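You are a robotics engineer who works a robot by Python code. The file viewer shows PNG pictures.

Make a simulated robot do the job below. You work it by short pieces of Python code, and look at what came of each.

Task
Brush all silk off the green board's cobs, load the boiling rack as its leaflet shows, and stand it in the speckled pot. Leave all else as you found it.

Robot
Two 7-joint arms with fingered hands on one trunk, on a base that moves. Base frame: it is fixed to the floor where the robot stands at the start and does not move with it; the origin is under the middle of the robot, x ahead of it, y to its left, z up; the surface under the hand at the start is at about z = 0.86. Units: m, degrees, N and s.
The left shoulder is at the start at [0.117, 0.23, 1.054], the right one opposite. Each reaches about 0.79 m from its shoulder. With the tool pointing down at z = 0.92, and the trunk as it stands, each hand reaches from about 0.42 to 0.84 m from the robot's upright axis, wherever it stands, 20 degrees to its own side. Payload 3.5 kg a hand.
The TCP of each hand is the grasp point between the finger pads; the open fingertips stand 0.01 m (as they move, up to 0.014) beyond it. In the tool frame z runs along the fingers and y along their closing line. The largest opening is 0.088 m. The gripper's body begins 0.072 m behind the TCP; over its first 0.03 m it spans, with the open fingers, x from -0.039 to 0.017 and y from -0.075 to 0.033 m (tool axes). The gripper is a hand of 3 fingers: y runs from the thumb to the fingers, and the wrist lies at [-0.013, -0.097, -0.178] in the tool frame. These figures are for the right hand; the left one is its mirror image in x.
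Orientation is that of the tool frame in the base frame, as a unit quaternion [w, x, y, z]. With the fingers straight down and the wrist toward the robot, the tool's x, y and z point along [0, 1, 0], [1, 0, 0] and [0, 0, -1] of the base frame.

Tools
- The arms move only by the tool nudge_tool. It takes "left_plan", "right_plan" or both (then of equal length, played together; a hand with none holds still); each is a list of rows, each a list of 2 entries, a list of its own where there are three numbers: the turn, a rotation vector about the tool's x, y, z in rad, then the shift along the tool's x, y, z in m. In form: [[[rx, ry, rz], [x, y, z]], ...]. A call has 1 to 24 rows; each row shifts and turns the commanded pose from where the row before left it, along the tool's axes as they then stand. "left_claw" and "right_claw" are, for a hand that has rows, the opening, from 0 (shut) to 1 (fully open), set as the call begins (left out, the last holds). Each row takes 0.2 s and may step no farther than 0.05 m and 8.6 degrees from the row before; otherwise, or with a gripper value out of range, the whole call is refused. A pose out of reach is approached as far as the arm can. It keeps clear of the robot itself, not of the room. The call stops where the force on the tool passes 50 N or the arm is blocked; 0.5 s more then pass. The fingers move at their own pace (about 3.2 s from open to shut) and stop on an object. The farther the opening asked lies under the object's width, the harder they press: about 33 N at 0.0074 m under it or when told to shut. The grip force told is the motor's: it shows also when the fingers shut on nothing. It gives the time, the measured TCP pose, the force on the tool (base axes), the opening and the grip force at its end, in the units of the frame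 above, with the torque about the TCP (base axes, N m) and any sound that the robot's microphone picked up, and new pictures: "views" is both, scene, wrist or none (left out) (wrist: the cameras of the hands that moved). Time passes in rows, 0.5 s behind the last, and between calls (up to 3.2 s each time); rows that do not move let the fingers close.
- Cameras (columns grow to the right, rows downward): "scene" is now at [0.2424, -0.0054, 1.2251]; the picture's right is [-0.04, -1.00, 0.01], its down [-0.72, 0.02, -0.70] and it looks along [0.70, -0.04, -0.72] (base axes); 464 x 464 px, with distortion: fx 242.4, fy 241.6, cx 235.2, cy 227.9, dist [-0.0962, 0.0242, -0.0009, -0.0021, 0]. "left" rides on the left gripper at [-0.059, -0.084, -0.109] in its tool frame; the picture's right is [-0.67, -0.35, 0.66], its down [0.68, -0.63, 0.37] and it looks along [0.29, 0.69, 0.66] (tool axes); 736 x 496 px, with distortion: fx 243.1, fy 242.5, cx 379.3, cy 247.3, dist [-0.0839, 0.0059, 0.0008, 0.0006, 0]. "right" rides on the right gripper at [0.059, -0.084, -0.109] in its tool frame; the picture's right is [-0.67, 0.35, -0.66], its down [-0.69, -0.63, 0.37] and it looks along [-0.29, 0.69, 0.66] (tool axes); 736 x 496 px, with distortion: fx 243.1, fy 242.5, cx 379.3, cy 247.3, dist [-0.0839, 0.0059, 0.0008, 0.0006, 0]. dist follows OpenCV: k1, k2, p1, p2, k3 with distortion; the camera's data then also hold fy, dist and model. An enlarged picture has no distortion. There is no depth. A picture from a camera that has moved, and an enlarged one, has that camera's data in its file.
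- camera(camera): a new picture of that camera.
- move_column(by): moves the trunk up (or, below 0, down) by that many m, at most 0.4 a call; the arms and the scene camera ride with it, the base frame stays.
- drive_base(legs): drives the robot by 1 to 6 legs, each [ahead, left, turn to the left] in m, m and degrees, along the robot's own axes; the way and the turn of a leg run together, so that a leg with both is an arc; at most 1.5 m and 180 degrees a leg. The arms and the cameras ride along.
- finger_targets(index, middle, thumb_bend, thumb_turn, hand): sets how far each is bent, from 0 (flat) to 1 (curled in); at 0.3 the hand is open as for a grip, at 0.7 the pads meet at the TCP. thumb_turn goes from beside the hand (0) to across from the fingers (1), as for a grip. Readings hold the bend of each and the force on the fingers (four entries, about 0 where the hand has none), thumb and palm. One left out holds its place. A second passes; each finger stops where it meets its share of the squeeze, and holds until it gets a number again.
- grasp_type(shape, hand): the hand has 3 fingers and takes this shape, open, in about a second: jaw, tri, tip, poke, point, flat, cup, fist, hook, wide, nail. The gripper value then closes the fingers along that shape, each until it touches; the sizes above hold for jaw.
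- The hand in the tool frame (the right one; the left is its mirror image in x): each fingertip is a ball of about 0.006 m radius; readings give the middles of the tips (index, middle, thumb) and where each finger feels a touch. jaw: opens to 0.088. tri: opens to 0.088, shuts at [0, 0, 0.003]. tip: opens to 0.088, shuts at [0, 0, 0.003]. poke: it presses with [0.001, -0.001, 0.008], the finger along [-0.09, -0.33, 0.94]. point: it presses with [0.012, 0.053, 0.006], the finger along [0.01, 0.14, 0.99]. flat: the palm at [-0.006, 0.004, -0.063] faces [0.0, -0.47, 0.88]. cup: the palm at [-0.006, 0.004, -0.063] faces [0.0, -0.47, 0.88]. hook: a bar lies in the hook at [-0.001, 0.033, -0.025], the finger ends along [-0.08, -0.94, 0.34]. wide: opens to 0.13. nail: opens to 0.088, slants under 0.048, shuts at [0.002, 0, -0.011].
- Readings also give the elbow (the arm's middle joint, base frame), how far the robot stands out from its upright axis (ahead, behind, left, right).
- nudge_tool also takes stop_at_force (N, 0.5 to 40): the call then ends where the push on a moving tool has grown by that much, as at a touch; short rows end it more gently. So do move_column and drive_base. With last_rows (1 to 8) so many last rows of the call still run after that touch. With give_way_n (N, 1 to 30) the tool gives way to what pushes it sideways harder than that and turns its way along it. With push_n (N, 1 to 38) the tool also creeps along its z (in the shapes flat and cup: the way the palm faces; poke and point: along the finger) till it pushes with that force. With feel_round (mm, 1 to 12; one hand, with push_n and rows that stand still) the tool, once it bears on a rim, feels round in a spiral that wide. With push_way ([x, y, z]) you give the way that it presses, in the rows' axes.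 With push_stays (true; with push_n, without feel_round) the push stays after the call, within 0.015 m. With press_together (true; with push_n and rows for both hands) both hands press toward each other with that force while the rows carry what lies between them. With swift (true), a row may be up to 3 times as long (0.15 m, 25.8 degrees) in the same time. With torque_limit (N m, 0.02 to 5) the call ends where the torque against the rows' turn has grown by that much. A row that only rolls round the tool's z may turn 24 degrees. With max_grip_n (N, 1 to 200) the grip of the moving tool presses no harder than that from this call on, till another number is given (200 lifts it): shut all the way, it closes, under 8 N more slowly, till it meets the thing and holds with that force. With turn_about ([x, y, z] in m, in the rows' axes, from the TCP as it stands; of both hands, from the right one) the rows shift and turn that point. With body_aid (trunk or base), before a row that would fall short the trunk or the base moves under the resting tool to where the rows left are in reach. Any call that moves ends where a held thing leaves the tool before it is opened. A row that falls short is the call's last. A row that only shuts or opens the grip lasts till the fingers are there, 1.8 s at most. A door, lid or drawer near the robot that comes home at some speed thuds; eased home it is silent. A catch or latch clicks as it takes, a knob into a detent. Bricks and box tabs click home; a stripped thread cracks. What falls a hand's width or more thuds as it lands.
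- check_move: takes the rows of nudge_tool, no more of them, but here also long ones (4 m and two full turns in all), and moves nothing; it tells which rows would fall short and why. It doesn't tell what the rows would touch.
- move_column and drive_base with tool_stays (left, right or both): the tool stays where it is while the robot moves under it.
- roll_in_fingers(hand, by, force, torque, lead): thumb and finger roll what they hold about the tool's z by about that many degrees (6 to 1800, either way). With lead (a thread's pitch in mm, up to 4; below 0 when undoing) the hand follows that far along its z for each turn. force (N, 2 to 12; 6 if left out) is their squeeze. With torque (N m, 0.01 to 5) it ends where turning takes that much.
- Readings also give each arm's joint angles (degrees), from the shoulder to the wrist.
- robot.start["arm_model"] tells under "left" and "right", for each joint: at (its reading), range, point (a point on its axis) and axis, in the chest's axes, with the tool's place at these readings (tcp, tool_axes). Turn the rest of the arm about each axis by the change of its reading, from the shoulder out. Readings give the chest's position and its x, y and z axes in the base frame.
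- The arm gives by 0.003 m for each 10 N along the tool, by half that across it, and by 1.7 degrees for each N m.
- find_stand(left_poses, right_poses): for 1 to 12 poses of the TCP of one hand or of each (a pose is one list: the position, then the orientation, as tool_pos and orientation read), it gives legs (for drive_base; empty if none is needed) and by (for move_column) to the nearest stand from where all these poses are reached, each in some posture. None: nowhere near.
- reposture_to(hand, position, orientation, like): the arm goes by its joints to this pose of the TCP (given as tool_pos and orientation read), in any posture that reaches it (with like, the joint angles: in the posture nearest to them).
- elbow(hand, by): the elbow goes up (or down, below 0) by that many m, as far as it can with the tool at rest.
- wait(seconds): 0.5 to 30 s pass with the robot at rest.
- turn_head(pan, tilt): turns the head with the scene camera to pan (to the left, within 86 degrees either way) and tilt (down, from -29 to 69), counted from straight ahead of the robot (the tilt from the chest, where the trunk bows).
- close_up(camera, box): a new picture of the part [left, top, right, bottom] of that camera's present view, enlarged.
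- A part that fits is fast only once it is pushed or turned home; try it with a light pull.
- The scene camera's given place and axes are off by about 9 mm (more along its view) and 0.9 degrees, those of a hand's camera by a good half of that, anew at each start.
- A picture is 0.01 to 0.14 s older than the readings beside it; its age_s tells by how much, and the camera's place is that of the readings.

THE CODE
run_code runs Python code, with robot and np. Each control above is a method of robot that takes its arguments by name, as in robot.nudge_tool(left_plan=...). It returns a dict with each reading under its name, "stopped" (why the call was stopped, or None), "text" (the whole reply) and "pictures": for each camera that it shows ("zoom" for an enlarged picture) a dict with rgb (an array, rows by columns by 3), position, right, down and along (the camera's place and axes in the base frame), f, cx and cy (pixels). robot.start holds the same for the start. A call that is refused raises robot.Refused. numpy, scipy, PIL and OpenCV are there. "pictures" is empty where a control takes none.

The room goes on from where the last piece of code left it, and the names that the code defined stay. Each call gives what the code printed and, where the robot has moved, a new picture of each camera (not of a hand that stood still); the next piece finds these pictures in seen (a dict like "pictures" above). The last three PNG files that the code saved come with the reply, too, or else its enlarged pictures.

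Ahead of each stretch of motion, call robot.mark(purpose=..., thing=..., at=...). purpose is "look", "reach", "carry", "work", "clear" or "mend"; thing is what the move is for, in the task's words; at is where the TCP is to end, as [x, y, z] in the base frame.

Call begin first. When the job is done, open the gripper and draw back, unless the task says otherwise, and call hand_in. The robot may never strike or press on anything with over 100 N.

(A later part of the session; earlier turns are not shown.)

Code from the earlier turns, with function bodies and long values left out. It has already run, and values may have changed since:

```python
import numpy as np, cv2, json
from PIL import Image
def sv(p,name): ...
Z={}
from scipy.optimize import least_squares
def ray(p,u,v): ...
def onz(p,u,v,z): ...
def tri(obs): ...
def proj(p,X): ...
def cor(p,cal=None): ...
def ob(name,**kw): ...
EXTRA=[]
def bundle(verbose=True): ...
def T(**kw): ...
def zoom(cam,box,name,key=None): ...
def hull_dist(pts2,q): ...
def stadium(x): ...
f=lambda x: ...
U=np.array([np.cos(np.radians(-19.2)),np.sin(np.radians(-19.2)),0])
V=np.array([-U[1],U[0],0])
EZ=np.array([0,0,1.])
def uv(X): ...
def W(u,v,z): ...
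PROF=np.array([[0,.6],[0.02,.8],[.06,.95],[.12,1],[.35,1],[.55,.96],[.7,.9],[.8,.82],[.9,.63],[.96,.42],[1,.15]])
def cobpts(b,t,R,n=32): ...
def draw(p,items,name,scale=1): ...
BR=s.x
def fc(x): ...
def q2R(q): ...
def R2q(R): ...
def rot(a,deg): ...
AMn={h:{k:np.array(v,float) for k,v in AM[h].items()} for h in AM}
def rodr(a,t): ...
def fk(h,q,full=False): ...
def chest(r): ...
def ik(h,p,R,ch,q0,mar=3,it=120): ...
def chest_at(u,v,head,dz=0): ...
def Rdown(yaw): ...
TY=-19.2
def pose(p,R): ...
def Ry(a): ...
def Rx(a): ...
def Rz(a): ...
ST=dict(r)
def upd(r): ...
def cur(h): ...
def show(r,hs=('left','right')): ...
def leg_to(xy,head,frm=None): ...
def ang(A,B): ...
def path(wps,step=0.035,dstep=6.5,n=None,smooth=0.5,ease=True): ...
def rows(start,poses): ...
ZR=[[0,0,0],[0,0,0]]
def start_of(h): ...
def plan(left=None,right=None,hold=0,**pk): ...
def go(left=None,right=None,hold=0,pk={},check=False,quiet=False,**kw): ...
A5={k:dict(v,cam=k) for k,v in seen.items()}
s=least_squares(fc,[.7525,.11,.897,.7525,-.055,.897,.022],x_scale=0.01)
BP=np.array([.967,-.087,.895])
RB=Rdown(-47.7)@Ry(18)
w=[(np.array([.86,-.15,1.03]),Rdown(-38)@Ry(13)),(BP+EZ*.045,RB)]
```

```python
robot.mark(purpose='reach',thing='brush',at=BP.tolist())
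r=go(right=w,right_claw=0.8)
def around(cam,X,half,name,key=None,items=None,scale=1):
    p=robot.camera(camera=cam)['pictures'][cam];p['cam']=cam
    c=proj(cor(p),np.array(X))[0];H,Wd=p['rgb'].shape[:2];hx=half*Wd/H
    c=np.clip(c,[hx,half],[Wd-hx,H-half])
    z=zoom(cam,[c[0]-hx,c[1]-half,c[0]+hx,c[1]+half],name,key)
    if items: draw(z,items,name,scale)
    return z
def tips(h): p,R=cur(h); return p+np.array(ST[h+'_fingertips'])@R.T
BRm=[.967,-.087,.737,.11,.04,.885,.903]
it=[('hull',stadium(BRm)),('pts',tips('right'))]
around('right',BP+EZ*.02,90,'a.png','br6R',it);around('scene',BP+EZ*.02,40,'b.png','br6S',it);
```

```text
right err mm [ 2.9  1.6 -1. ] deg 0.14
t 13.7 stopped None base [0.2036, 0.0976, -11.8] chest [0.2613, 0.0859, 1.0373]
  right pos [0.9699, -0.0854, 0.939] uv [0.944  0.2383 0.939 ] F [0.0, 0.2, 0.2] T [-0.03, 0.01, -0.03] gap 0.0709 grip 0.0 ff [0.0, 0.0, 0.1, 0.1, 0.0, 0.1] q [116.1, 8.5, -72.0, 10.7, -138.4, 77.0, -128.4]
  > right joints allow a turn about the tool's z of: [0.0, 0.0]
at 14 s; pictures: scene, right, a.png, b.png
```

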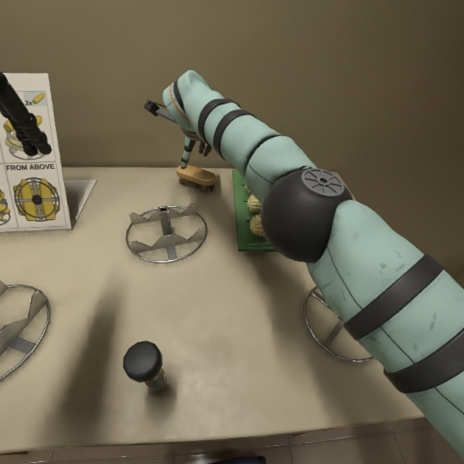

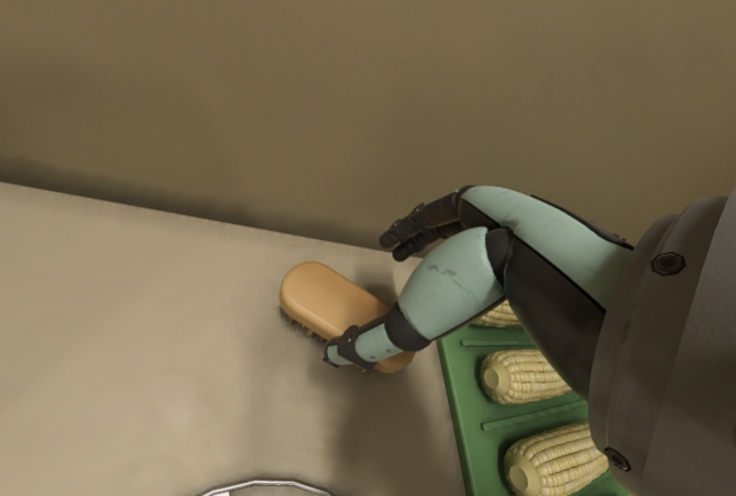

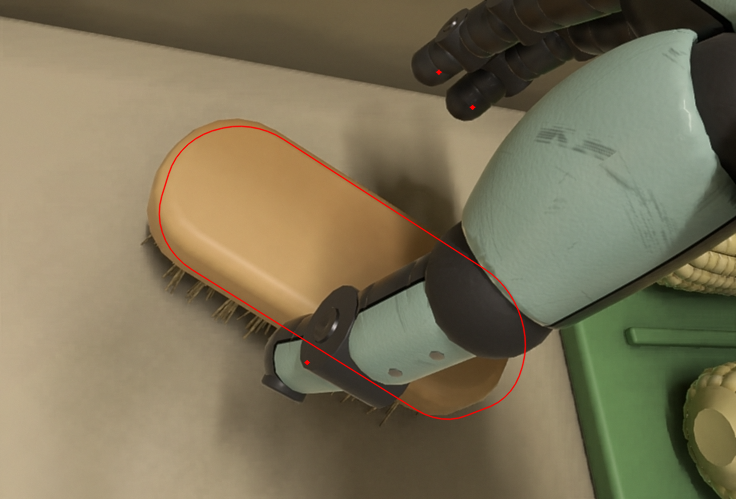

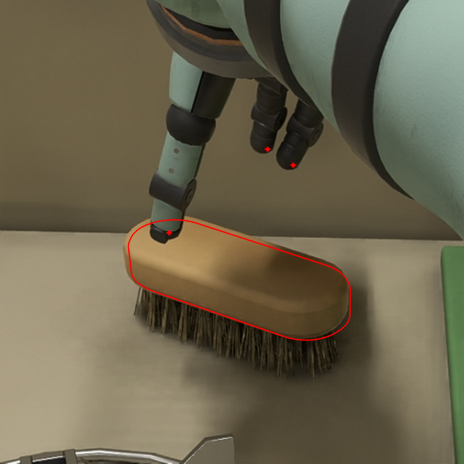

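```python
TIPOBS=[('br6R',tips('right')[0],(429,67)),('br6R',tips('right')[1],(466,102)),('br6S',tips('right')[0],(262,143)),('br6S',tips('right')[1],(288,159))]
r=go(right=[(BP+[.0005,.0005,0],RB)],pk=dict(step=0.015))
print(tips('right'))
around('right',BP,90,'a.png','br7R',[('hull',stadium(BRm)),('pts',tips('right'))]);
zoom('left',[325,205,425,272],'b.png','tipL');draw(Z['tipL'],[('pts',tips('left'))],'b.png')
```

```text
right err mm [ 5.2  0.5 -0.8] deg 0.11
t 15.4 stopped None base [0.2036, 0.0976, -11.8] chest [0.2626, 0.0855, 1.0372]
  right pos [0.9727, -0.086, 0.8942] uv [0.9469 0.2387 0.8942] F [-0.5, -0.4, -0.6] T [-0.04, 0.04, -0.04] gap 0.0709 grip 0.0 ff [0.0, 0.0, 0.0, 0.1, 0.0, 0.0] q [111.1, 10.6, -74.9, 18.0, -139.1, 74.3, -121.3]
  > right joints allow a turn about the tool's z of: [0.0, -50.0]
[[ 1.0044 -0.1126  0.8917]
 [ 0.9942 -0.1215  0.8879]
 [ 0.9452 -0.0537  0.8908]]
at 15 s; pictures: scene, right, a.png, b.png
```

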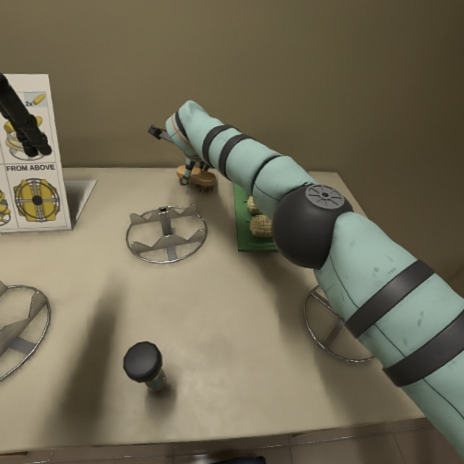

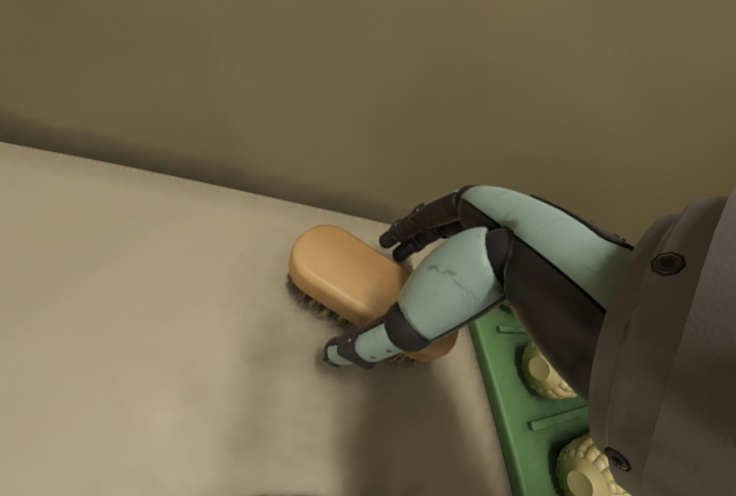

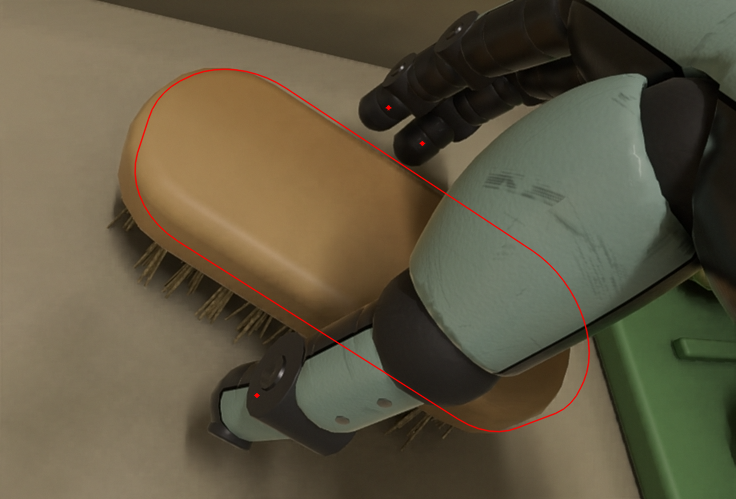

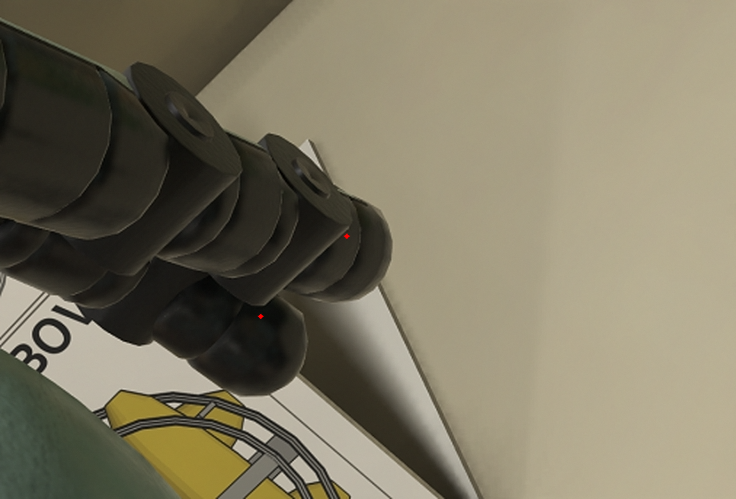

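```python
TIPOBS+=[('tipL',tips('left')[0],(339,250)),('tipL',tips('left')[1],(253,344))]
def start_of(h): return cur(h)
p,R=cur('right')
r=go(right=[(p+[-.0035,.0005,.0045],RB)],hold=5,pk=dict(n=2),right_claw=0.0)
print(r['right_fingertips'],tips('right'))
BRUSH_HOME=cur('right')
around('right',BP,90,'a.png','br8R',[('hull',stadium(BRm)),('pts',tips('right'))]);around('scene',BP+EZ*.01,35,'b.png','br8S');
```

```text
right err mm [-0.5  1.4  1. ] deg 0.24
t 17.3 stopped None base [0.2036, 0.0976, -11.8] chest [0.2626, 0.0855, 1.0372]
  right pos [0.9687, -0.0841, 0.8997] uv [0.9425 0.2392 0.8997] F [0.0, 0.0, 0.7] T [-0.02, 0.02, 0.0] gap 0.0361 grip 32.9 ff [18.9, 9.8, 0.0, 0.0, 28.8, 0.0] q [110.7, 15.0, -76.3, 27.2, -140.5, 77.4, -117.7]
  > left_mean force: [-0.07, 0.06, -0.03]
  > right_mean force: [0.09, -0.02, 0.07]
  > right_touch: [[0.0039, 0.021, 0.0033], [-0.009, 0.0204, 0.0026], [0.0005, -0.0234, 0.0026]]
  > right joints allow a turn about the tool's z of: [0.0, -50.0]
[[0.0048, 0.0228, 0.003], [-0.01, 0.0246, 0.0026], [0.0006, -0.0266, 0.002]] [[ 0.9881 -0.0972  0.8983]
 [ 0.9788 -0.1081  0.8941]
 [ 0.9516 -0.0637  0.898 ]]
at 17 s; pictures: scene, right, a.png, b.png
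```

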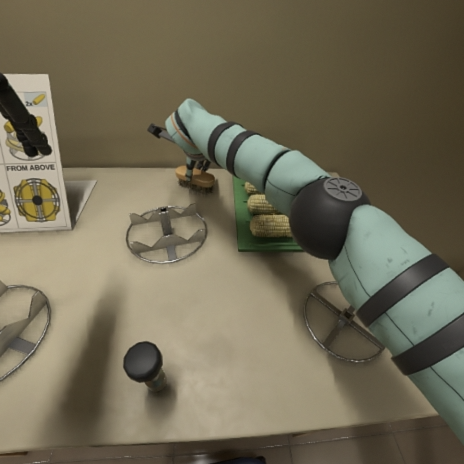

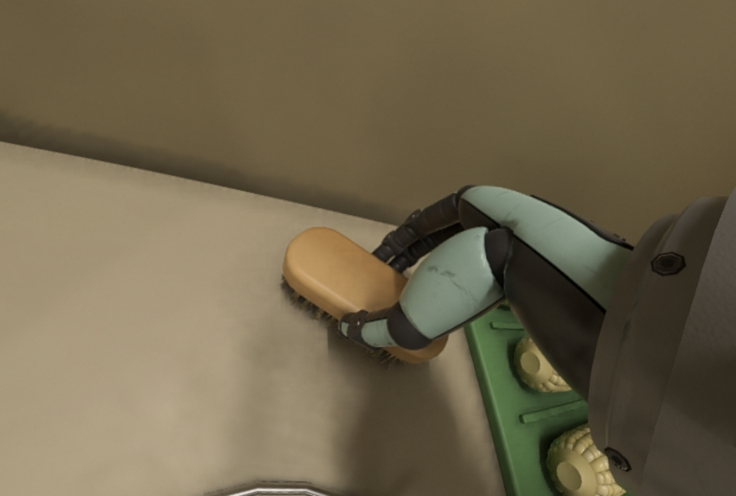

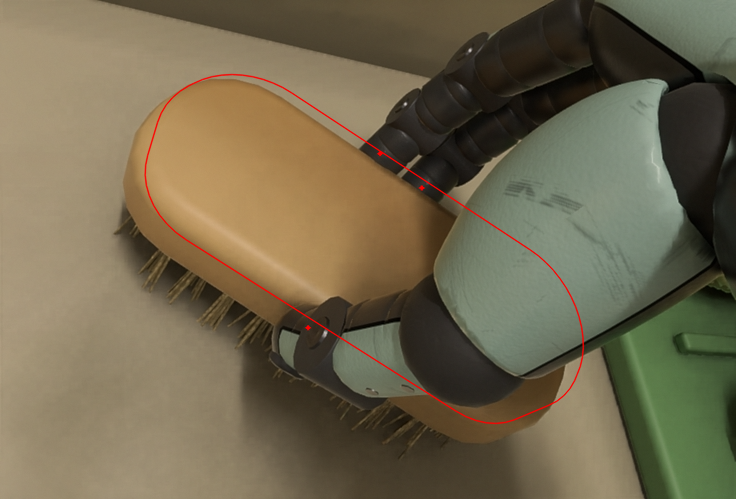

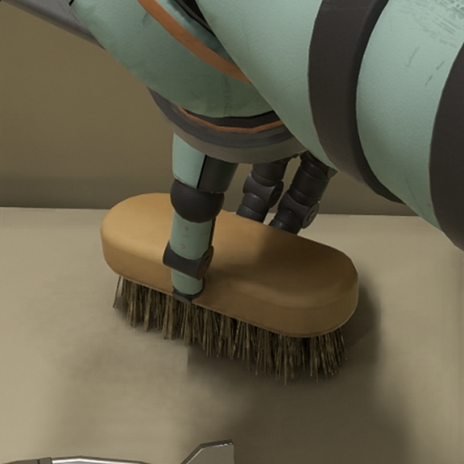

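```python
EXTRA[:]=[lambda P,cal:np.concatenate([(proj(cor(Z[k],cal),X)[0]-q)/(Z[k]['f']*(0.0007 if Z[k]['cam']!='scene' else 0.002)/np.linalg.norm(X-Z[k]['position'])) for k,X,q in TIPOBS])]
P=bundle(False)
s=least_squares(fc,[.7525,.11,.897,.7525,-.055,.897,.022],x_scale=0.01);print(s.x);print(least_squares(f,BR,x_scale=0.01).x, P['stud'],P['slv'],P['mV1'])
p,R=BRUSH_HOME
Rbr=R.T@Rdown(-47.7)      # brush frame in the tool frame: z out of the bristles, x along the brush
Fbr=R.T@np.array([0,0,-.0375])
def brush_pose(F,Rb): Rt=Rb@Rbr.T; return F-Rt@Fbr,Rt
CU=0.756
Rhold=rot(U,-50)@Rdown(TY);PH=W(CU,.084,.898)
wr=[(p+[-.015,-.005,.06],R),brush_pose(W(.84,.07,.96),Rdown(-30)),brush_pose(W(CU,-.02,.945),Rdown(TY))]
pl,Rl=cur('left')
wl=[(W(.66,.27,1.06),rot(U,-25)@Rdown(TY)),(PH+W(0,.025,.055),Rhold)]
ps=go(left=wl,right=wr,check=True)
CAMT={'right':np.array([.059,-.084,-.109]),'left':np.array([-.059,-.084,-.109])}
def spheres(h,p,R):
    m=np.array([1 if h=='right' else -1,1,1])
    S=[([.064,-.096,-.12],.034),([.03,-.07,-.125],.02),([-.013,-.045,-.11],.05),([-.013,-.097,-.178],.052),([-.013,-.13,-.222],.05),([-.003,-.005,-.075],.033),([0,.03,-.04],.018),([0,-.035,-.045],.018)]
    return np.array([p+R@(np.array(c)*m) for c,_ in S]),np.array([r for _,r in S])
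def clear(l,r_):
    a,ra=spheres('left',*l);b,rb=spheres('right',*r_);return (np.linalg.norm(a[:,None]-b[None],axis=2)-ra[:,None]-rb[None]).min()
print([round(clear(a,b),3) for a,b in zip(ps['left'],ps['right'])])
print(clear((PH,Rhold),brush_pose(W(CU,.035,.917),Rdown(TY))))
```

```text
scene [-3.425  -0.0338 -5.6341] [ 0.5307  0.5254 -0.3655]
left [-2.2281 -0.4601 -5.1701] [-0.0959 -0.2607 -0.3515]
right [2.4081 8.465  5.0373] [ 0.5835 -0.2575 -0.5004]
cost 52.141590533576526 278
[ 0.7578  0.1092  0.8944  0.7571 -0.0554  0.8971  0.0224]
[ 0.9671 -0.0878  0.7385  0.1116  0.0443  0.8872  0.9046] [0.6809 0.3087 1.0197] [0.815  0.0154 0.9267] [0.7747 0.0532 0.8723]
13 rows: every row is in reach
left fingertips at the last pose, as now bent (base frame): [[0.794, -0.167, 0.956], [0.798, -0.159, 0.945], [0.702, -0.13, 0.953]]
right fingertips at the last pose, as now bent (base frame): [[0.726, -0.272, 0.981], [0.722, -0.285, 0.976], [0.677, -0.259, 0.98]]
[np.float64(0.146), np.float64(0.122), np.float64(0.106), np.float64(0.106), np.float64(0.09), np.float64(0.075), np.float64(0.074), np.float64(0.085), np.float64(0.091), np.float64(0.081), np.float64(0.082), np.float64(0.088), np.float64(0.092)]
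0.03140380789059158
at 17 s; pictures: scene
```

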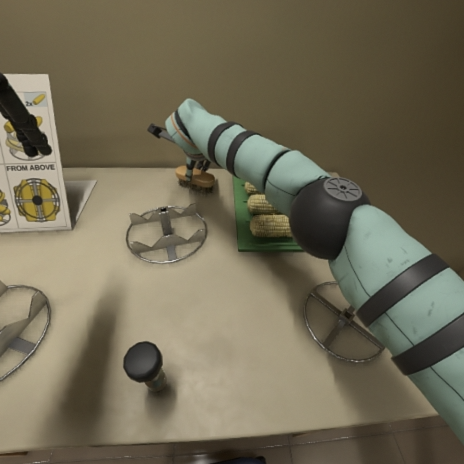

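```python
CU=0.757;PH=W(CU,.084,.898)
wr[0]=(p+[-.015,-.005,.075],R);wr[1]=brush_pose(W(.84,.07,.965),Rdown(-30))
wl[1]=(PH+W(0,.025,.055),Rhold)
robot.mark(purpose='reach',thing='silky cob on the green board (left hand to its butt, brush over it)',at=PH.tolist())
r=go(left=wl,right=wr,left_claw=0.64,pk=dict(n=17))
def cobm(i): return cobpts(W(.757+.0705*i,.109,.896),W(.757+.0705*i,-.055,.897),.0222)
it=[('hull',cobm(0)),('hull',cobm(1)),('pts',tips('left'))]
around('left',PH,110,'a.png','c9L',it);around('scene',PH+EZ*.02,65,'b.png','c9S',it);
```

```text
left err mm [-14.0394  68.715   41.7   ] deg 9.98
right err mm [73.9288 39.5107 12.6   ] deg 7.66
t 21.3 stopped stopped in row 14 (left hand): the arm was blocked (forearm on something outside); the commanded pose is now the measured one base [0.2036, 0.0976, -11.8] chest [0.2606, 0.0846, 1.0387]
  left pos [0.7367, -0.0773, 0.9947] uv [0.7211 0.1693 0.9947] F [0.6, 0.0, 0.1] T [-0.02, 0.0, -0.03] gap 0.0566 grip 0.1 ff [0.1, 0.0, 0.0, 0.1, 0.0, 0.0] q [100.1, 48.8, -59.2, 106.6, 85.2, -68.0, 111.0]
  right pos [0.7813, -0.228, 0.9951] uv [0.8128 0.0416 0.9951] F [0.4, -0.1, -0.6] T [0.01, 0.01, 0.01] gap 0.0285 grip 33.5 ff [20.8, 14.0, 0.0, 0.0, 33.9, 0.0] q [104.7, 75.1, -67.9, 102.4, -128.8, 81.9, -126.1]
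  > right_touch: [[-0.0004, 0.0197, 0.0029], [-0.01, 0.0206, 0.0032], [-0.0029, -0.0244, 0.0024]]
  > left joints allow a turn about the tool's z of: [140.0, -90.0]
  > right joints allow a turn about the tool's z of: [120.0, -40.0]
  > the left forearm leant on something, up to 20 N
  > stops so far: 1
  > stopped in row 14 (left hand): the arm was blocked (forearm on something outside); the commanded pose is now the measured one
at 21 s; pictures: scene, right, left, a.png, b.png
```

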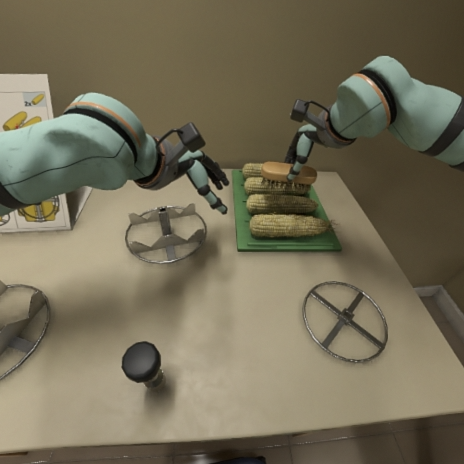

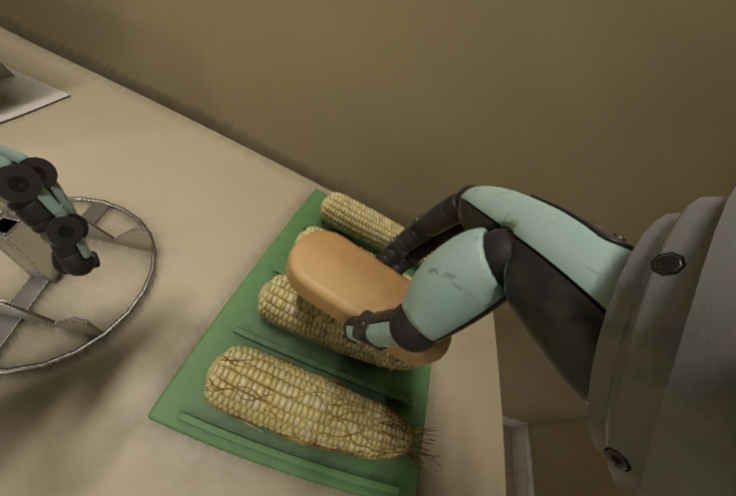

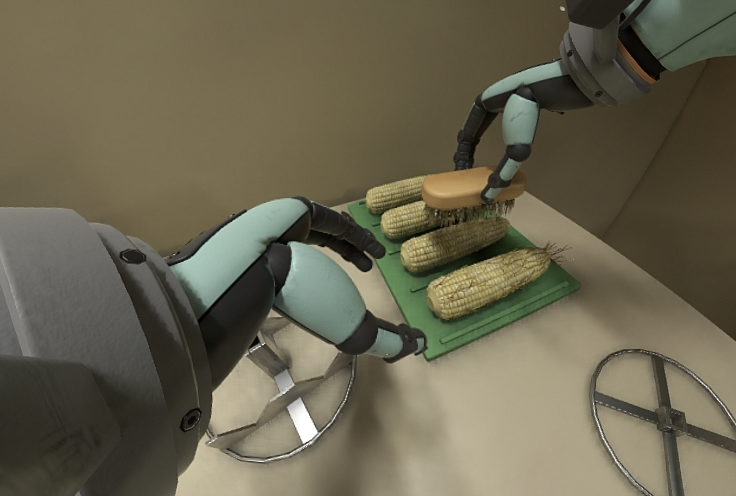

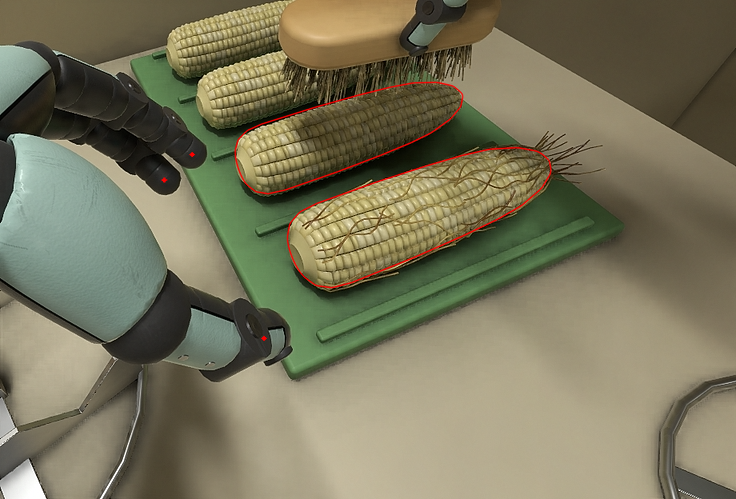

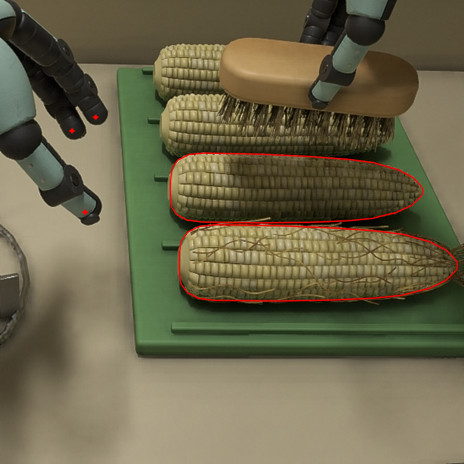

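```python
print(ST['left_elbow'],ST['right_elbow'],ST['right_fingertips'],ST['right_bend'])
def armpts(h,q=None,ch=None):
    cp,cR=ch or chest(ST);return fk(h,q if q is not None else ST[h+'_joint angles'],True)[2]@cR.T+cp
def segd(a,b,X): t=np.clip((X-a)@(b-a)/((b-a)@(b-a)),0,1);return np.linalg.norm(a+t*(b-a)-X)
A=armpts('left');print(A,segd(A[3],A[4],P['stud']),segd(A[4],A[5],P['stud']))
a=A5['scene']['rgb'][270:400,0:200];b=seen['scene']['rgb'][270:400,0:200]
Image.fromarray(cv2.resize(np.r_[a,b],None,fx=3.5,fy=3.5,interpolation=cv2.INTER_CUBIC)).save('a.png')
print(A5['scene']['position'],seen['scene']['position'])
```

```text
[0.6634, 0.3547, 1.0664] [0.428, -0.4083, 1.1173] [[0.0002, 0.023, 0.0028], [-0.0096, 0.0237, 0.0032], [-0.0025, -0.0266, 0.0017]] [0.55, 0.54, 0.6, 1.0]
[[0.3299 0.2475 1.0288]
 [0.3669 0.3015 1.0447]
 [0.4539 0.3255 1.049 ]
 [0.6641 0.3542 1.0656]
 [0.6893 0.2643 1.0874]
 [0.6822 0.0741 1.127 ]
 [0.7039 0.0364 1.0934]] 0.055764657618995794 0.08132989308323396
[0.4365 0.0294 1.2274] [0.4378 0.0289 1.2271]
at 21 s; pictures: a.png
```

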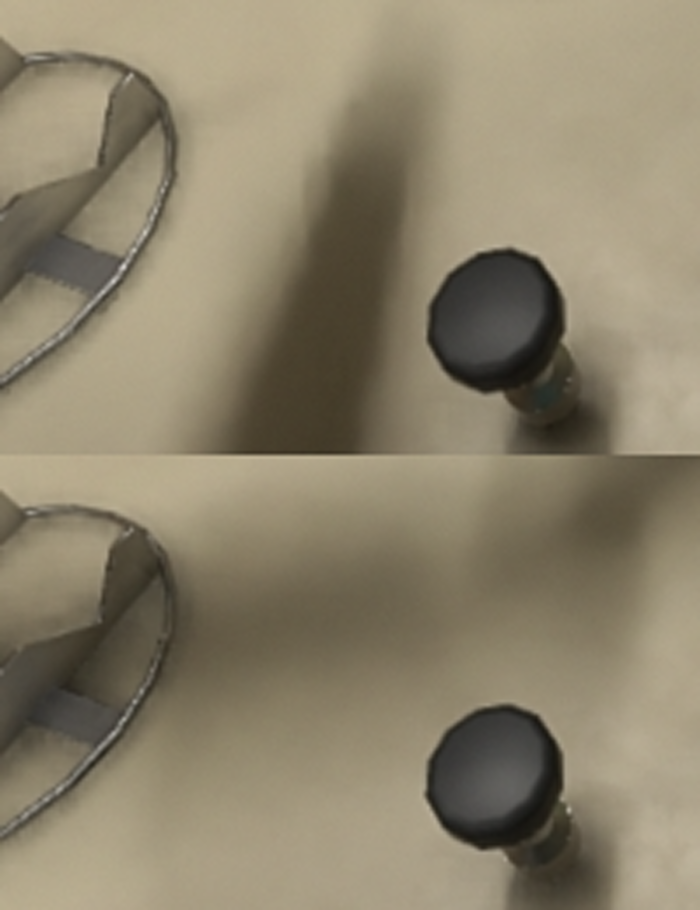

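```python
ch=chest(ST)
def track(h,poses,q,ch=None):
    ch=ch or chest(ST);out=[]
    for p,R in poses:
        q,e,pts=ik(h,p,R,ch,q);out.append((q,e,pts))
    return out
t=track('left',ps['left'][:12]+[cur('left')],[134.3,75.2,-65.6,121.1,138.7,-119.8,118.1]);print(t[-1][0],t[-1][2][3])
t=track('right',ps['right'][:10]+[cur('right')],[110.7,15.0,-76.3,27.2,-140.5,77.4,-117.7]);print(t[-1][0],t[-1][2][3])
def swivel(h,p,R,q,ch=None):
    ch=ch or chest(ST);q0,e,pts=ik(h,p,R,ch,q);lo,hi=AMn[h]['range'].T
    if e>1e-3:return []
    out=[(q0,pts)]
    for sg in(1,-1):
        q=q0;prev=None
        for i in range(70):
            a,Ra,pt,axs=fk(h,q,True);J=np.r_[np.cross(axs,a-pt).T,axs.T];n=np.linalg.svd(J)[2][-1]
            n=n*sg if prev is None else n*np.sign(n@prev);prev=n;qn=q+5*n
            if (qn<lo+3).any() or (qn>hi-3).any():break
            q,e,pts=ik(h,p,R,ch,qn)
            if e>1e-3:break
            out.append((q,pts))
    return sorted(out,key=lambda x:x[1][3][2])
def postclear(pts): return min(segd(pts[i],pts[i+1],P['stud']) for i in range(1,6))-0.056
for a in(-70,-40,0,30,55):
    for z in(.898,.96):
        o=swivel('left',W(CU,.084,z),rot(V,a)@Rhold,ST['left_joint angles'])
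        if o: print(a,z,'low',o[0][1][3],'high',o[-1][1][3],o[-1][0].round(),round(postclear(o[-1][1]),3))
        else: print(a,z,None)
o=swivel('left',*cur('left'),ST['left_joint angles']);print(o[-1][1][3],o[-1][0])
```

```text
[ 96.7382  46.5172 -55.2586 105.3544  84.7203 -71.0199 109.4906] [0.6657 0.3486 1.0473]
[ 103.974    74.4321  -67.7811  101.1337 -128.6525   81.2136 -126.7041] [ 0.429  -0.4045  1.114 ]
-70 0.898 low [0.5368 0.2613 0.7903] high [0.6429 0.2861 0.9188] [ 80.  28. -81.  88. -59. -54. 169.] 0.054
-70 0.96 low [0.4841 0.1943 0.7799] high [0.6629 0.2865 0.9828] [ 92.  32. -86.  95. -43. -59. 167.] -0.009
-40 0.898 low [0.4777 0.1912 0.7782] high [0.667  0.2848 1.0094] [ 97.  34. -91.  98. -13. -52. 166.] -0.026
-40 0.96 low [0.4949 0.1693 0.7986] high [0.6676 0.2835 1.0749] [109.  37. -94. 102.  -4. -53. 168.] 0.006
0 0.898 low [0.5285 0.1545 0.8313] high [0.6476 0.2425 1.146 ] [ 125.   32. -112.   91.   29.  -19.  168.] 0.089
0 0.96 low [0.5445 0.134  0.8633] high [0.6212 0.2383 1.203 ] [ 137.   33. -118.   92.   36.  -12.  168.] 0.143
30 0.898 low [0.5709 0.1371 0.8917] high [0.6418 0.2162 1.1437] [ 126.   27. -113.   72.  158.  -31.   67.] 0.101
30 0.96 low [0.5825 0.124  0.9276] high [0.6345 0.2256 1.17  ] [ 130.   30. -109.   71.  158.  -39.   74.] 0.118
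55 0.898 low [0.5973 0.124  0.9616] high [0.6464 0.1858 1.0607] [111.  18. -86.  43. 158. -78.  90.] 0.076
55 0.96 low [0.6052 0.1209 0.9986] high [0.6429 0.1842 1.0903] [116.  19. -83.  41. 161. -85.  95.] 0.09
[0.564  0.2764 1.2829] [ 156.2542   40.1542 -136.1896  104.9324   35.1912   -2.6837  167.0539]
at 21 s; pictures: none, as the robot has not moved
```

```python
KN=T(knobS=(218,131),knobR=(275,125),knob4=(201,56));print(KN)
KTOP=KN[0]
OBST=[(P['stud']-EZ*k,0.005) for k in(0,.04,.08)]+[(KTOP-EZ*.012,.024),(P['slv']-EZ*.008,.014)]
def envclear(h,p,R,pts,obst=None):
    obst=OBST if obst is None else obst
    c,rr=spheres(h,p,R)
    d=[segd(pts[i],pts[i+1],X)-ro-(.062 if i<4 else .05) for i in range(1,6) for X,ro in obst]
    d+=[(np.linalg.norm(c-X,axis=1)-rr).min()-ro for X,ro in obst]
    d+=[pts[3][2]-.062-.87,pts[5][2]-.05-.87,(c[:,2]-rr).min()-.87]
    return min(d)
def cobframe(beta,a,yaw=0,lift=0):
    "tip near the board, butt raised by beta, turned by a about its axis"
    Q=rot(EZ,yaw)@rot(U,beta);piv=W(CU,-.03,.896+lift)
    return piv+Q@(PH-W(CU,-.03,.896)),Q@rot(V,a)
for lam in(30,45):
    Rh=rot(U,-lam)@Rdown(TY)
    o=swivel('left',PH,Rh,ST['left_joint angles']);q0=[x for x in o if x[1][3][2]<1.15][-1][0];print('lam',lam,q0.round(),o[-1][1][3])
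    for beta in(10,25,40,55):
        line=[]
        for sg in(-1,1):
            t=track('left',[(lambda x:(x[0],x[1]@Rh))(cobframe(b,0)) for b in np.linspace(0,beta,6)],q0);q=t[-1][0];part=[]
            for a in range(0,111,10):
                p,Q=cobframe(beta,sg*a);q,e,pts=ik('left',p,Q@Rh,ch,q)
                part.append('  X' if e>1e-3 else '%3d'%(100*envclear('left',p,Q@Rh,pts)))
            line+=part[::-1]+['|'] if sg<0 else part
        print(beta,''.join(line))
for beta in(0,10,25,40,55):
    part=[]
    for a in range(-70,71,10):
        ok=True
        for s_ in(.07,-.05):
            Q=rot(U,beta)@rot(V,a);p,R=brush_pose(W(CU,-.03,.896)+Q@(V*s_+EZ*.02),Q@Rdown(TY));q,e,pts=ik('right',p,R,ch,ST['right_joint angles']);ok&=e<1e-3
        part.append('%3d'%(100*envclear('right',p,R,pts)) if ok else '  X')
    print('R',beta,''.join(part[:7]),'|',''.join(part[7:]))
```

```text
(array([0.5395, 0.0815, 0.9592]), array([0.0004, 0.0007, 0.0005]))
lam 30 [ 125.   29. -102.   86.   79.  -41.  118.] [0.5524 0.1357 1.2279]
10 -16-13-10 -7 -3  0  0  2  4  5  6  6|  6  6  5  4  4  X  X  X  X  X  X  X
25  -9 -6 -4 -2  0  1  4  7  8  8  9  9|  9  9  8  X  X  X  X  X  X  X  X  X
40  -3 -2  0  1  3  5  8 10 10 11 12 12| 12  8  X  X  X  X  X  X  X  X  X  X
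55  -1  0  1  4  6  8  9  8  8  7  6  X|  X  X  X  X  X  X  X  X  X  X  X  X
lam 45 [ 126.   32. -110.   91.   49.  -22.  148.] [0.6328 0.2221 1.1716]
10   X-12-10 -7 -4 -1  0  1  3  5  6  6|  6  X  X  X  X  X  X  X  X  X  X  X
25  -6 -4 -2  0  1  1  3  5  8  8  9  9|  9  9  8  7  7  X  X  X  X  X  X  X
40  -1  0  1  3  4  6  8 10 11 11 12 12| 12 11 11  X  X  X  X  X  X  X  X  X
55  -1  5  6  7  9 10 12 12 13 13 14 12| 12  X  X  X  X  X  X  X  X  X  X  X
R 0   X  X  X  X  X  9 10 |  10  9  8  X  X  X  X  X
R 10   X  X  X  X  X  7  8 |   9  8  7  X  X  X  X  X
R 25   X  X  X  X  X  X  6 |   6  6  X  X  X  X  X  X
R 40   X  X  X  X  0  1  2 |   3  X  X  X  X  X  X  X
R 55   X  X  X  X -5 -2 -1 |   X  X  X  X  X  X  X  X
at 21 s; pictures: none, as the robot has not moved
```

```python
robot.mark(purpose='mend',thing='left elbow, clear of the rack post',at=list(map(float,ST['left_tool_pos'])))
r=upd(robot.elbow(hand='left',by=0.14));show(r,['left']);print(r['left_elbow'])
def sim(left=None,right=None,pk={},obst=None):
    pl,ps=plan(left,right,0,**pk)
    for h in ps:
        t=track(h,ps[h],ST[h+'_joint angles'])
        print(h,len(t),'rows; clear cm',[int(100*envclear(h,*pp,x[2],obst)) if x[1]<1e-3 else 'X' for pp,x in zip(ps[h],t)],'end q',t[-1][0].round(),'elbow',t[-1][2][3])
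    n=len(list(ps.values())[0]);L=ps.get('left',[cur('left')]*n);R_=ps.get('right',[cur('right')]*n)
    print('hands apart',round(min(clear(a,b) for a,b in zip(L,R_)),3), robot.check_move(**pl)['text'].split('\n')[0])
Rhold=rot(U,-35)@Rdown(TY)
wl=[(PH+W(0,.012,.045),Rhold),(PH,Rhold)];wr=[brush_pose(W(CU,0.0,.94),Rdown(TY))]
sim(wl,wr)
```

```text
t 22.7 stopped None base [0.2037, 0.0976, -11.8] chest [0.2607, 0.0847, 1.0388]
  left pos [0.7372, -0.0774, 0.995] uv [0.7216 0.1693 0.995 ] F [-0.9, -0.5, -0.1] T [0.05, -0.03, -0.01] gap 0.0566 grip 0.0 ff [0.0, 0.1, 0.0, 0.0, 0.1, 0.0] q [133.7, 53.5, -103.5, 106.9, 84.2, -32.1, 115.2]
  > right_touch: [[0.0, 0.0203, 0.0032], [-0.0107, 0.0203, 0.003], [-0.0025, -0.0233, 0.0023]]
  > stops so far: 1
[0.6235, 0.3446, 1.2094]
left 7 rows; clear cm [10, 10, 9, 8, 6, 5, 4] end q [ 125.   30. -105.   88.   73.  -34.  125.] elbow [0.645  0.2305 1.1461]
right 7 rows; clear cm [14, 14, 13, 13, 13, 12, 12] end q [  97.   88.  -65.  114. -120.   73. -131.] elbow [ 0.3623 -0.4358  1.1133]
hands apart 0.021 every row is in reach
at 23 s; pictures: scene
```

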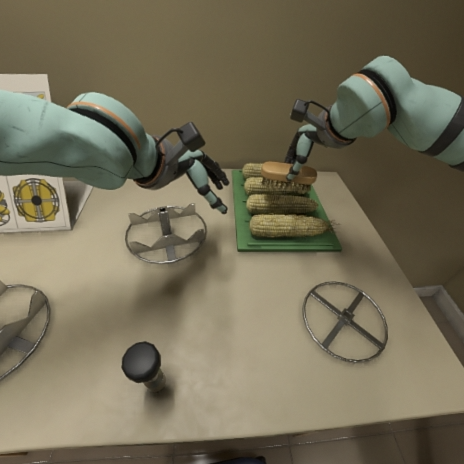

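```python
Rhold=rot(U,-42)@Rdown(TY);BY=TY+12
wl=[(PH+W(0,.012,.045),Rhold),(PH,Rhold)];wr=[brush_pose(W(CU,0.02,.935),Rdown(BY))]
sim(wl,wr,dict(n=11))
print(clear((PH,Rhold),brush_pose(W(CU,.035,.917),Rdown(BY))))
robot.mark(purpose='reach',thing='silky cob on the green board (left hand to its butt, brush over it)',at=PH.tolist())
r=go(wl,wr,pk=dict(n=11));print(r['left_elbow'])
it=[('hull',cobm(0)),('hull',cobm(1)),('pts',tips('left'))]
around('left',PH,110,'a.png','c10L',it);around('scene',PH-V*.04+EZ*.02,65,'b.png','c10S',it);
```

```text
left 11 rows; clear cm [10, 10, 9, 9, 8, 8, 7, 6, 5, 4, 3] end q [ 119.   33. -100.   90.   63.  -32.  130.] elbow [0.6565 0.2507 1.1208]
right 11 rows; clear cm [14, 14, 13, 13, 13, 13, 12, 12, 12, 12, 12] end q [  95.   85.  -63.  111. -112.   68. -144.] elbow [ 0.3742 -0.4334  1.1055]
hands apart 0.034 every row is in reach
0.029654739330525107
left err mm [-0.1177  1.2244  1.2   ] deg 0.48
right err mm [-0.8702  1.3645  2.7   ] deg 0.28
t 26.1 stopped None base [0.2036, 0.0976, -11.8] chest [0.262, 0.0828, 1.0363]
  left pos [0.7424, -0.1684, 0.8992] uv [0.7565 0.0851 0.8992] F [1.1, -0.2, 0.5] T [-0.01, 0.02, 0.0] gap 0.0566 grip 0.1 ff [0.0, 0.0, 0.0, 0.0, 0.1, 0.0] q [119.8, 34.1, -99.2, 92.1, 62.7, -33.8, 131.8]
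  right pos [0.7206, -0.2287, 0.9752] uv [0.7557 0.021  0.9752] F [-0.2, 0.6, -0.4] T [-0.02, 0.0, 0.01] gap 0.0302 grip 33.1 ff [21.1, 12.1, 0.1, 0.1, 33.2, 0.0] q [96.4, 86.1, -62.6, 112.1, -111.8, 69.7, -143.7]
  > right_touch: [[0.0001, 0.0194, 0.0034], [-0.0107, 0.0201, 0.0028], [-0.0023, -0.0241, 0.002]]
  > left joints allow a turn about the tool's z of: [120.0, -100.0]
  > right joints allow a turn about the tool's z of: [330.0, -20.0]
  > stops so far: 1
[0.657, 0.254, 1.1221]
at 26 s; pictures: scene, right, left, a.png, b.png
```

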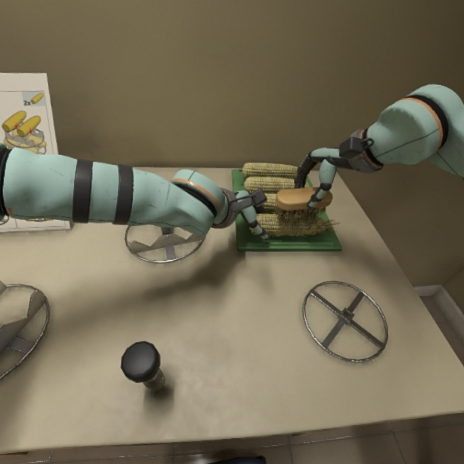

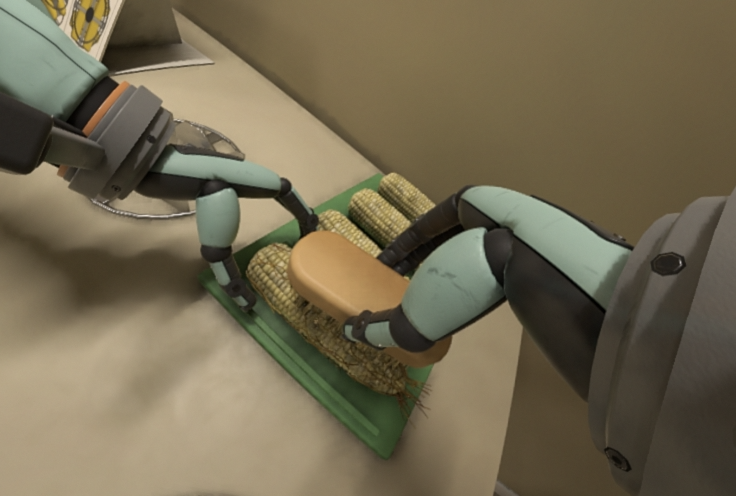

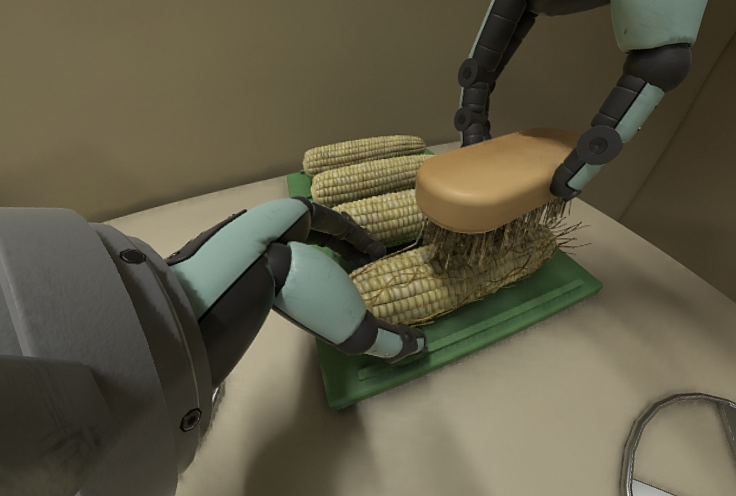

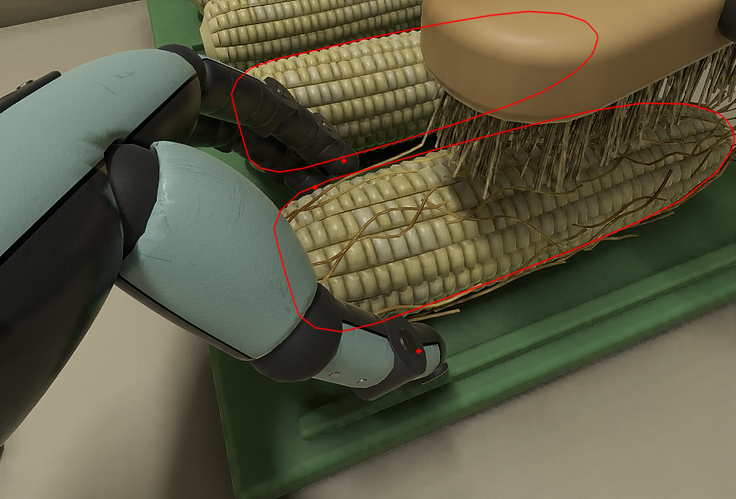

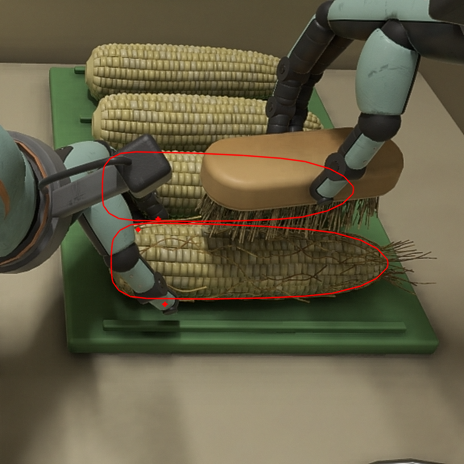

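```python
r=upd(robot.nudge_tool(left_plan=[ZR]*3,left_claw=0.0,max_grip_n=28));show(r,['left'])
F0=W(CU,0.045,.908)
robot.mark(purpose='work',thing='brush silk off the cob',at=brush_pose(F0,Rdown(BY))[0].tolist())
r=go(right=[brush_pose(W(CU,.045,.926),Rdown(BY)),brush_pose(F0,Rdown(BY))],pk=dict(step=.005,ease=False),stop_at_force=2.5)
def face(): p,R=cur('right');return p+R@Fbr
print(uv(face()))
around('left',W(CU,.04,.91),120,'a.png');
```

```text
t 27.8 stopped None base [0.2036, 0.0976, -11.8] chest [0.262, 0.0828, 1.0363]
  left pos [0.7424, -0.1681, 0.8996] uv [0.7564 0.0854 0.8996] F [0.2, 0.0, 1.0] T [0.0, 0.02, -0.01] gap 0.032 grip 19.7 ff [11.5, 6.0, 0.0, 0.0, 17.7, 0.0] q [119.8, 34.2, -99.2, 92.1, 62.8, -33.7, 131.6]
  > left_mean force: [-0.14, 0.1, -0.08]
  > left_touch: [[-0.0055, 0.0191, 0.0043], [0.009, 0.0188, 0.0011], [-0.0003, -0.0233, 0.0037]]
  > right_mean force: [-0.03, 0.07, -0.71]
  > right_touch: [[0.0003, 0.02, 0.0034], [-0.0133, 0.0197, 0.0034], [-0.0053, -0.0243, 0.0021]]
  > left joints allow a turn about the tool's z of: [120.0, -100.0]
  > stops so far: 1
right err mm [0.8081 0.5551 9.7   ] deg 0.47
t 30.1 stopped stopped in row 9 (right hand): the force on the tool changed by as much as was asked; the commanded pose now lies on the row's line, as far along as the tool got base [0.2036, 0.0976, -11.8] chest [0.2619, 0.0828, 1.0363]
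  right pos [0.7305, -0.2059, 0.9552] uv [0.7576 0.0458 0.9552] F [0.0, 0.5, 0.3] T [0.02, 0.01, 0.0] gap 0.0303 grip 32.2 ff [21.2, 10.6, 0.0, 0.0, 32.0, 0.0] q [95.4, 82.1, -63.6, 112.8, -116.4, 68.5, -138.3]
  > left_touch: [[-0.0038, 0.0192, 0.0043], [0.0082, 0.0196, 0.0025], [0.0006, -0.0217, 0.0027]]
  > right_touch: [[0.0, 0.0193, 0.0024], [-0.0129, 0.0202, 0.0024], [-0.0039, -0.0242, 0.0026]]
  > right joints allow a turn about the tool's z of: [330.0, -20.0]
  > stops so far: 1
  > stopped in row 9 (right hand): the force on the tool changed by as much as was asked; the commanded pose now lies on the row's line, as far along as the tool got
[0.7574 0.046  0.9177]
at 30 s; pictures: scene, right, left, a.png
```

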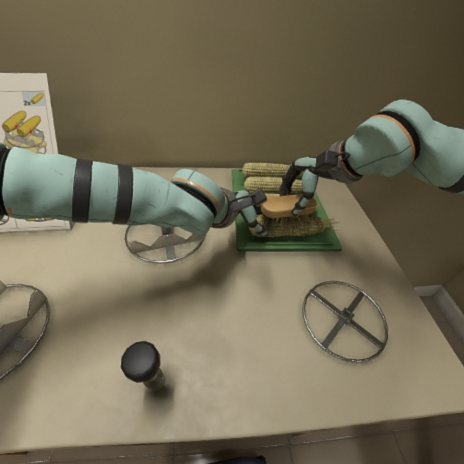

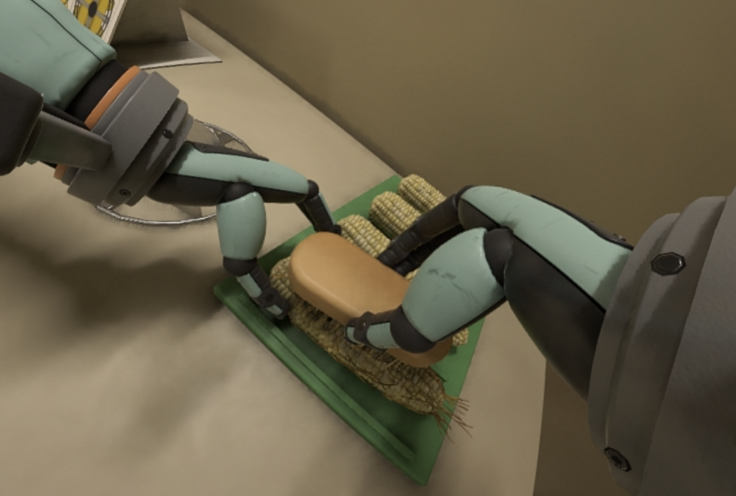

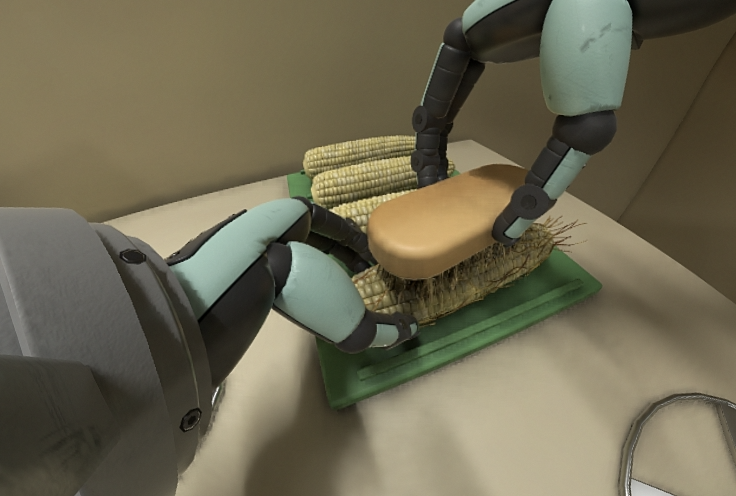

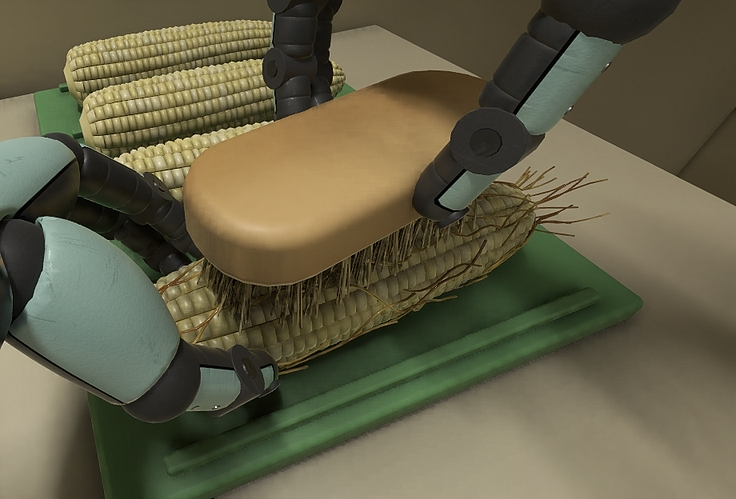

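```python
CZ=.8955;CR=.0222
PV=.109-PROF[:,0]*.164;PRr=PROF[:,1]*CR
def stroke_pose(v,a=0,off=0,Q=np.eye(3),piv=None,yaw=12,phi=None):
    "brush face tangent to the cob, its middle at v along it, on the line a degrees round from the top (+ away from the robot)"
    if phi is None: phi=np.interp(v,[-.06,-.03,0,.04],[17,11,4,0])
    t=np.tan(np.radians(phi));vv=np.linspace(v-.048,v+.048,49);rr=np.interp(vv,PV[::-1],PRr[::-1],left=-1,right=-1)
    h=np.max(rr-t*(vv-v))+off
    A=Q@rot(V,a);piv0=W(CU,-.03,CZ);piv=piv0 if piv is None else piv
    return brush_pose(piv+A@(V*(v+.03)+EZ*h),A@rot(U,phi)@Rdown(TY+yaw))
w=[stroke_pose(v,off=-.001) for v in(.045,.03,.01,-.01,-.03,-.045,-.06,-.07)]
print([uv(x[0]+x[1]@Fbr) for x in w])
pl,ps=plan(right=w,step=.011,smooth=0)
robot.mark(purpose='work',thing='brush silk off the cob',at=w[-1][0].tolist())
r=upd(robot.nudge_tool(right_plan=[ZR]*2+pl['right_plan'],push_n=3,push_way=Rbr[:,2].tolist()));show(r);print(uv(face()))
around('left',W(CU,.04,.91),110,'a.png');around('scene',W(CU,.02,.91),60,'b.png');
```

```text
[array([0.757 , 0.045 , 0.9167]), array([0.757 , 0.03  , 0.9163]), array([0.757 , 0.01  , 0.9153]), array([ 0.757 , -0.01  ,  0.9141]), array([ 0.757 , -0.03  ,  0.9112]), array([ 0.757, -0.045,  0.907]), array([ 0.757 , -0.06  ,  0.9019]), array([ 0.757 , -0.07  ,  0.8989])]
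t 33.8 stopped None base [0.2036, 0.0976, -11.8] chest [0.2617, 0.0837, 1.0369]
  left pos [0.7414, -0.1674, 0.8993] uv [0.7552 0.0857 0.8993] F [-0.3, 0.4, 0.3] T [-0.03, 0.06, -0.04] gap 0.0311 grip 19.6 ff [11.4, 6.3, 0.0, 0.1, 17.7, 0.1] q [119.8, 34.3, -99.2, 92.1, 62.9, -33.6, 131.5]
  right pos [0.6861, -0.326, 0.9324] uv [ 0.7551 -0.0822  0.9324] F [-0.2, 0.4, -0.6] T [0.02, 0.02, -0.01] gap 0.0303 grip 32.4 ff [22.1, 10.4, 0.0, 0.0, 32.7, 0.1] q [69.6, 102.9, -55.6, 107.1, -65.9, 38.2, -172.1]
  > left_touch: [[-0.0044, 0.0184, 0.0051], [0.009, 0.0191, 0.0016], [0.0003, -0.0222, 0.0028]]
  > right_touch: [[-0.0005, 0.0203, 0.0031], [-0.012, 0.0211, 0.0026], [-0.0034, -0.024, 0.0012]]
  > right joints allow a turn about the tool's z of: [340.0, 0.0]
  > stops so far: 1
[ 0.7554 -0.0712  0.8966]
at 34 s; pictures: scene, right, a.png, b.png
```

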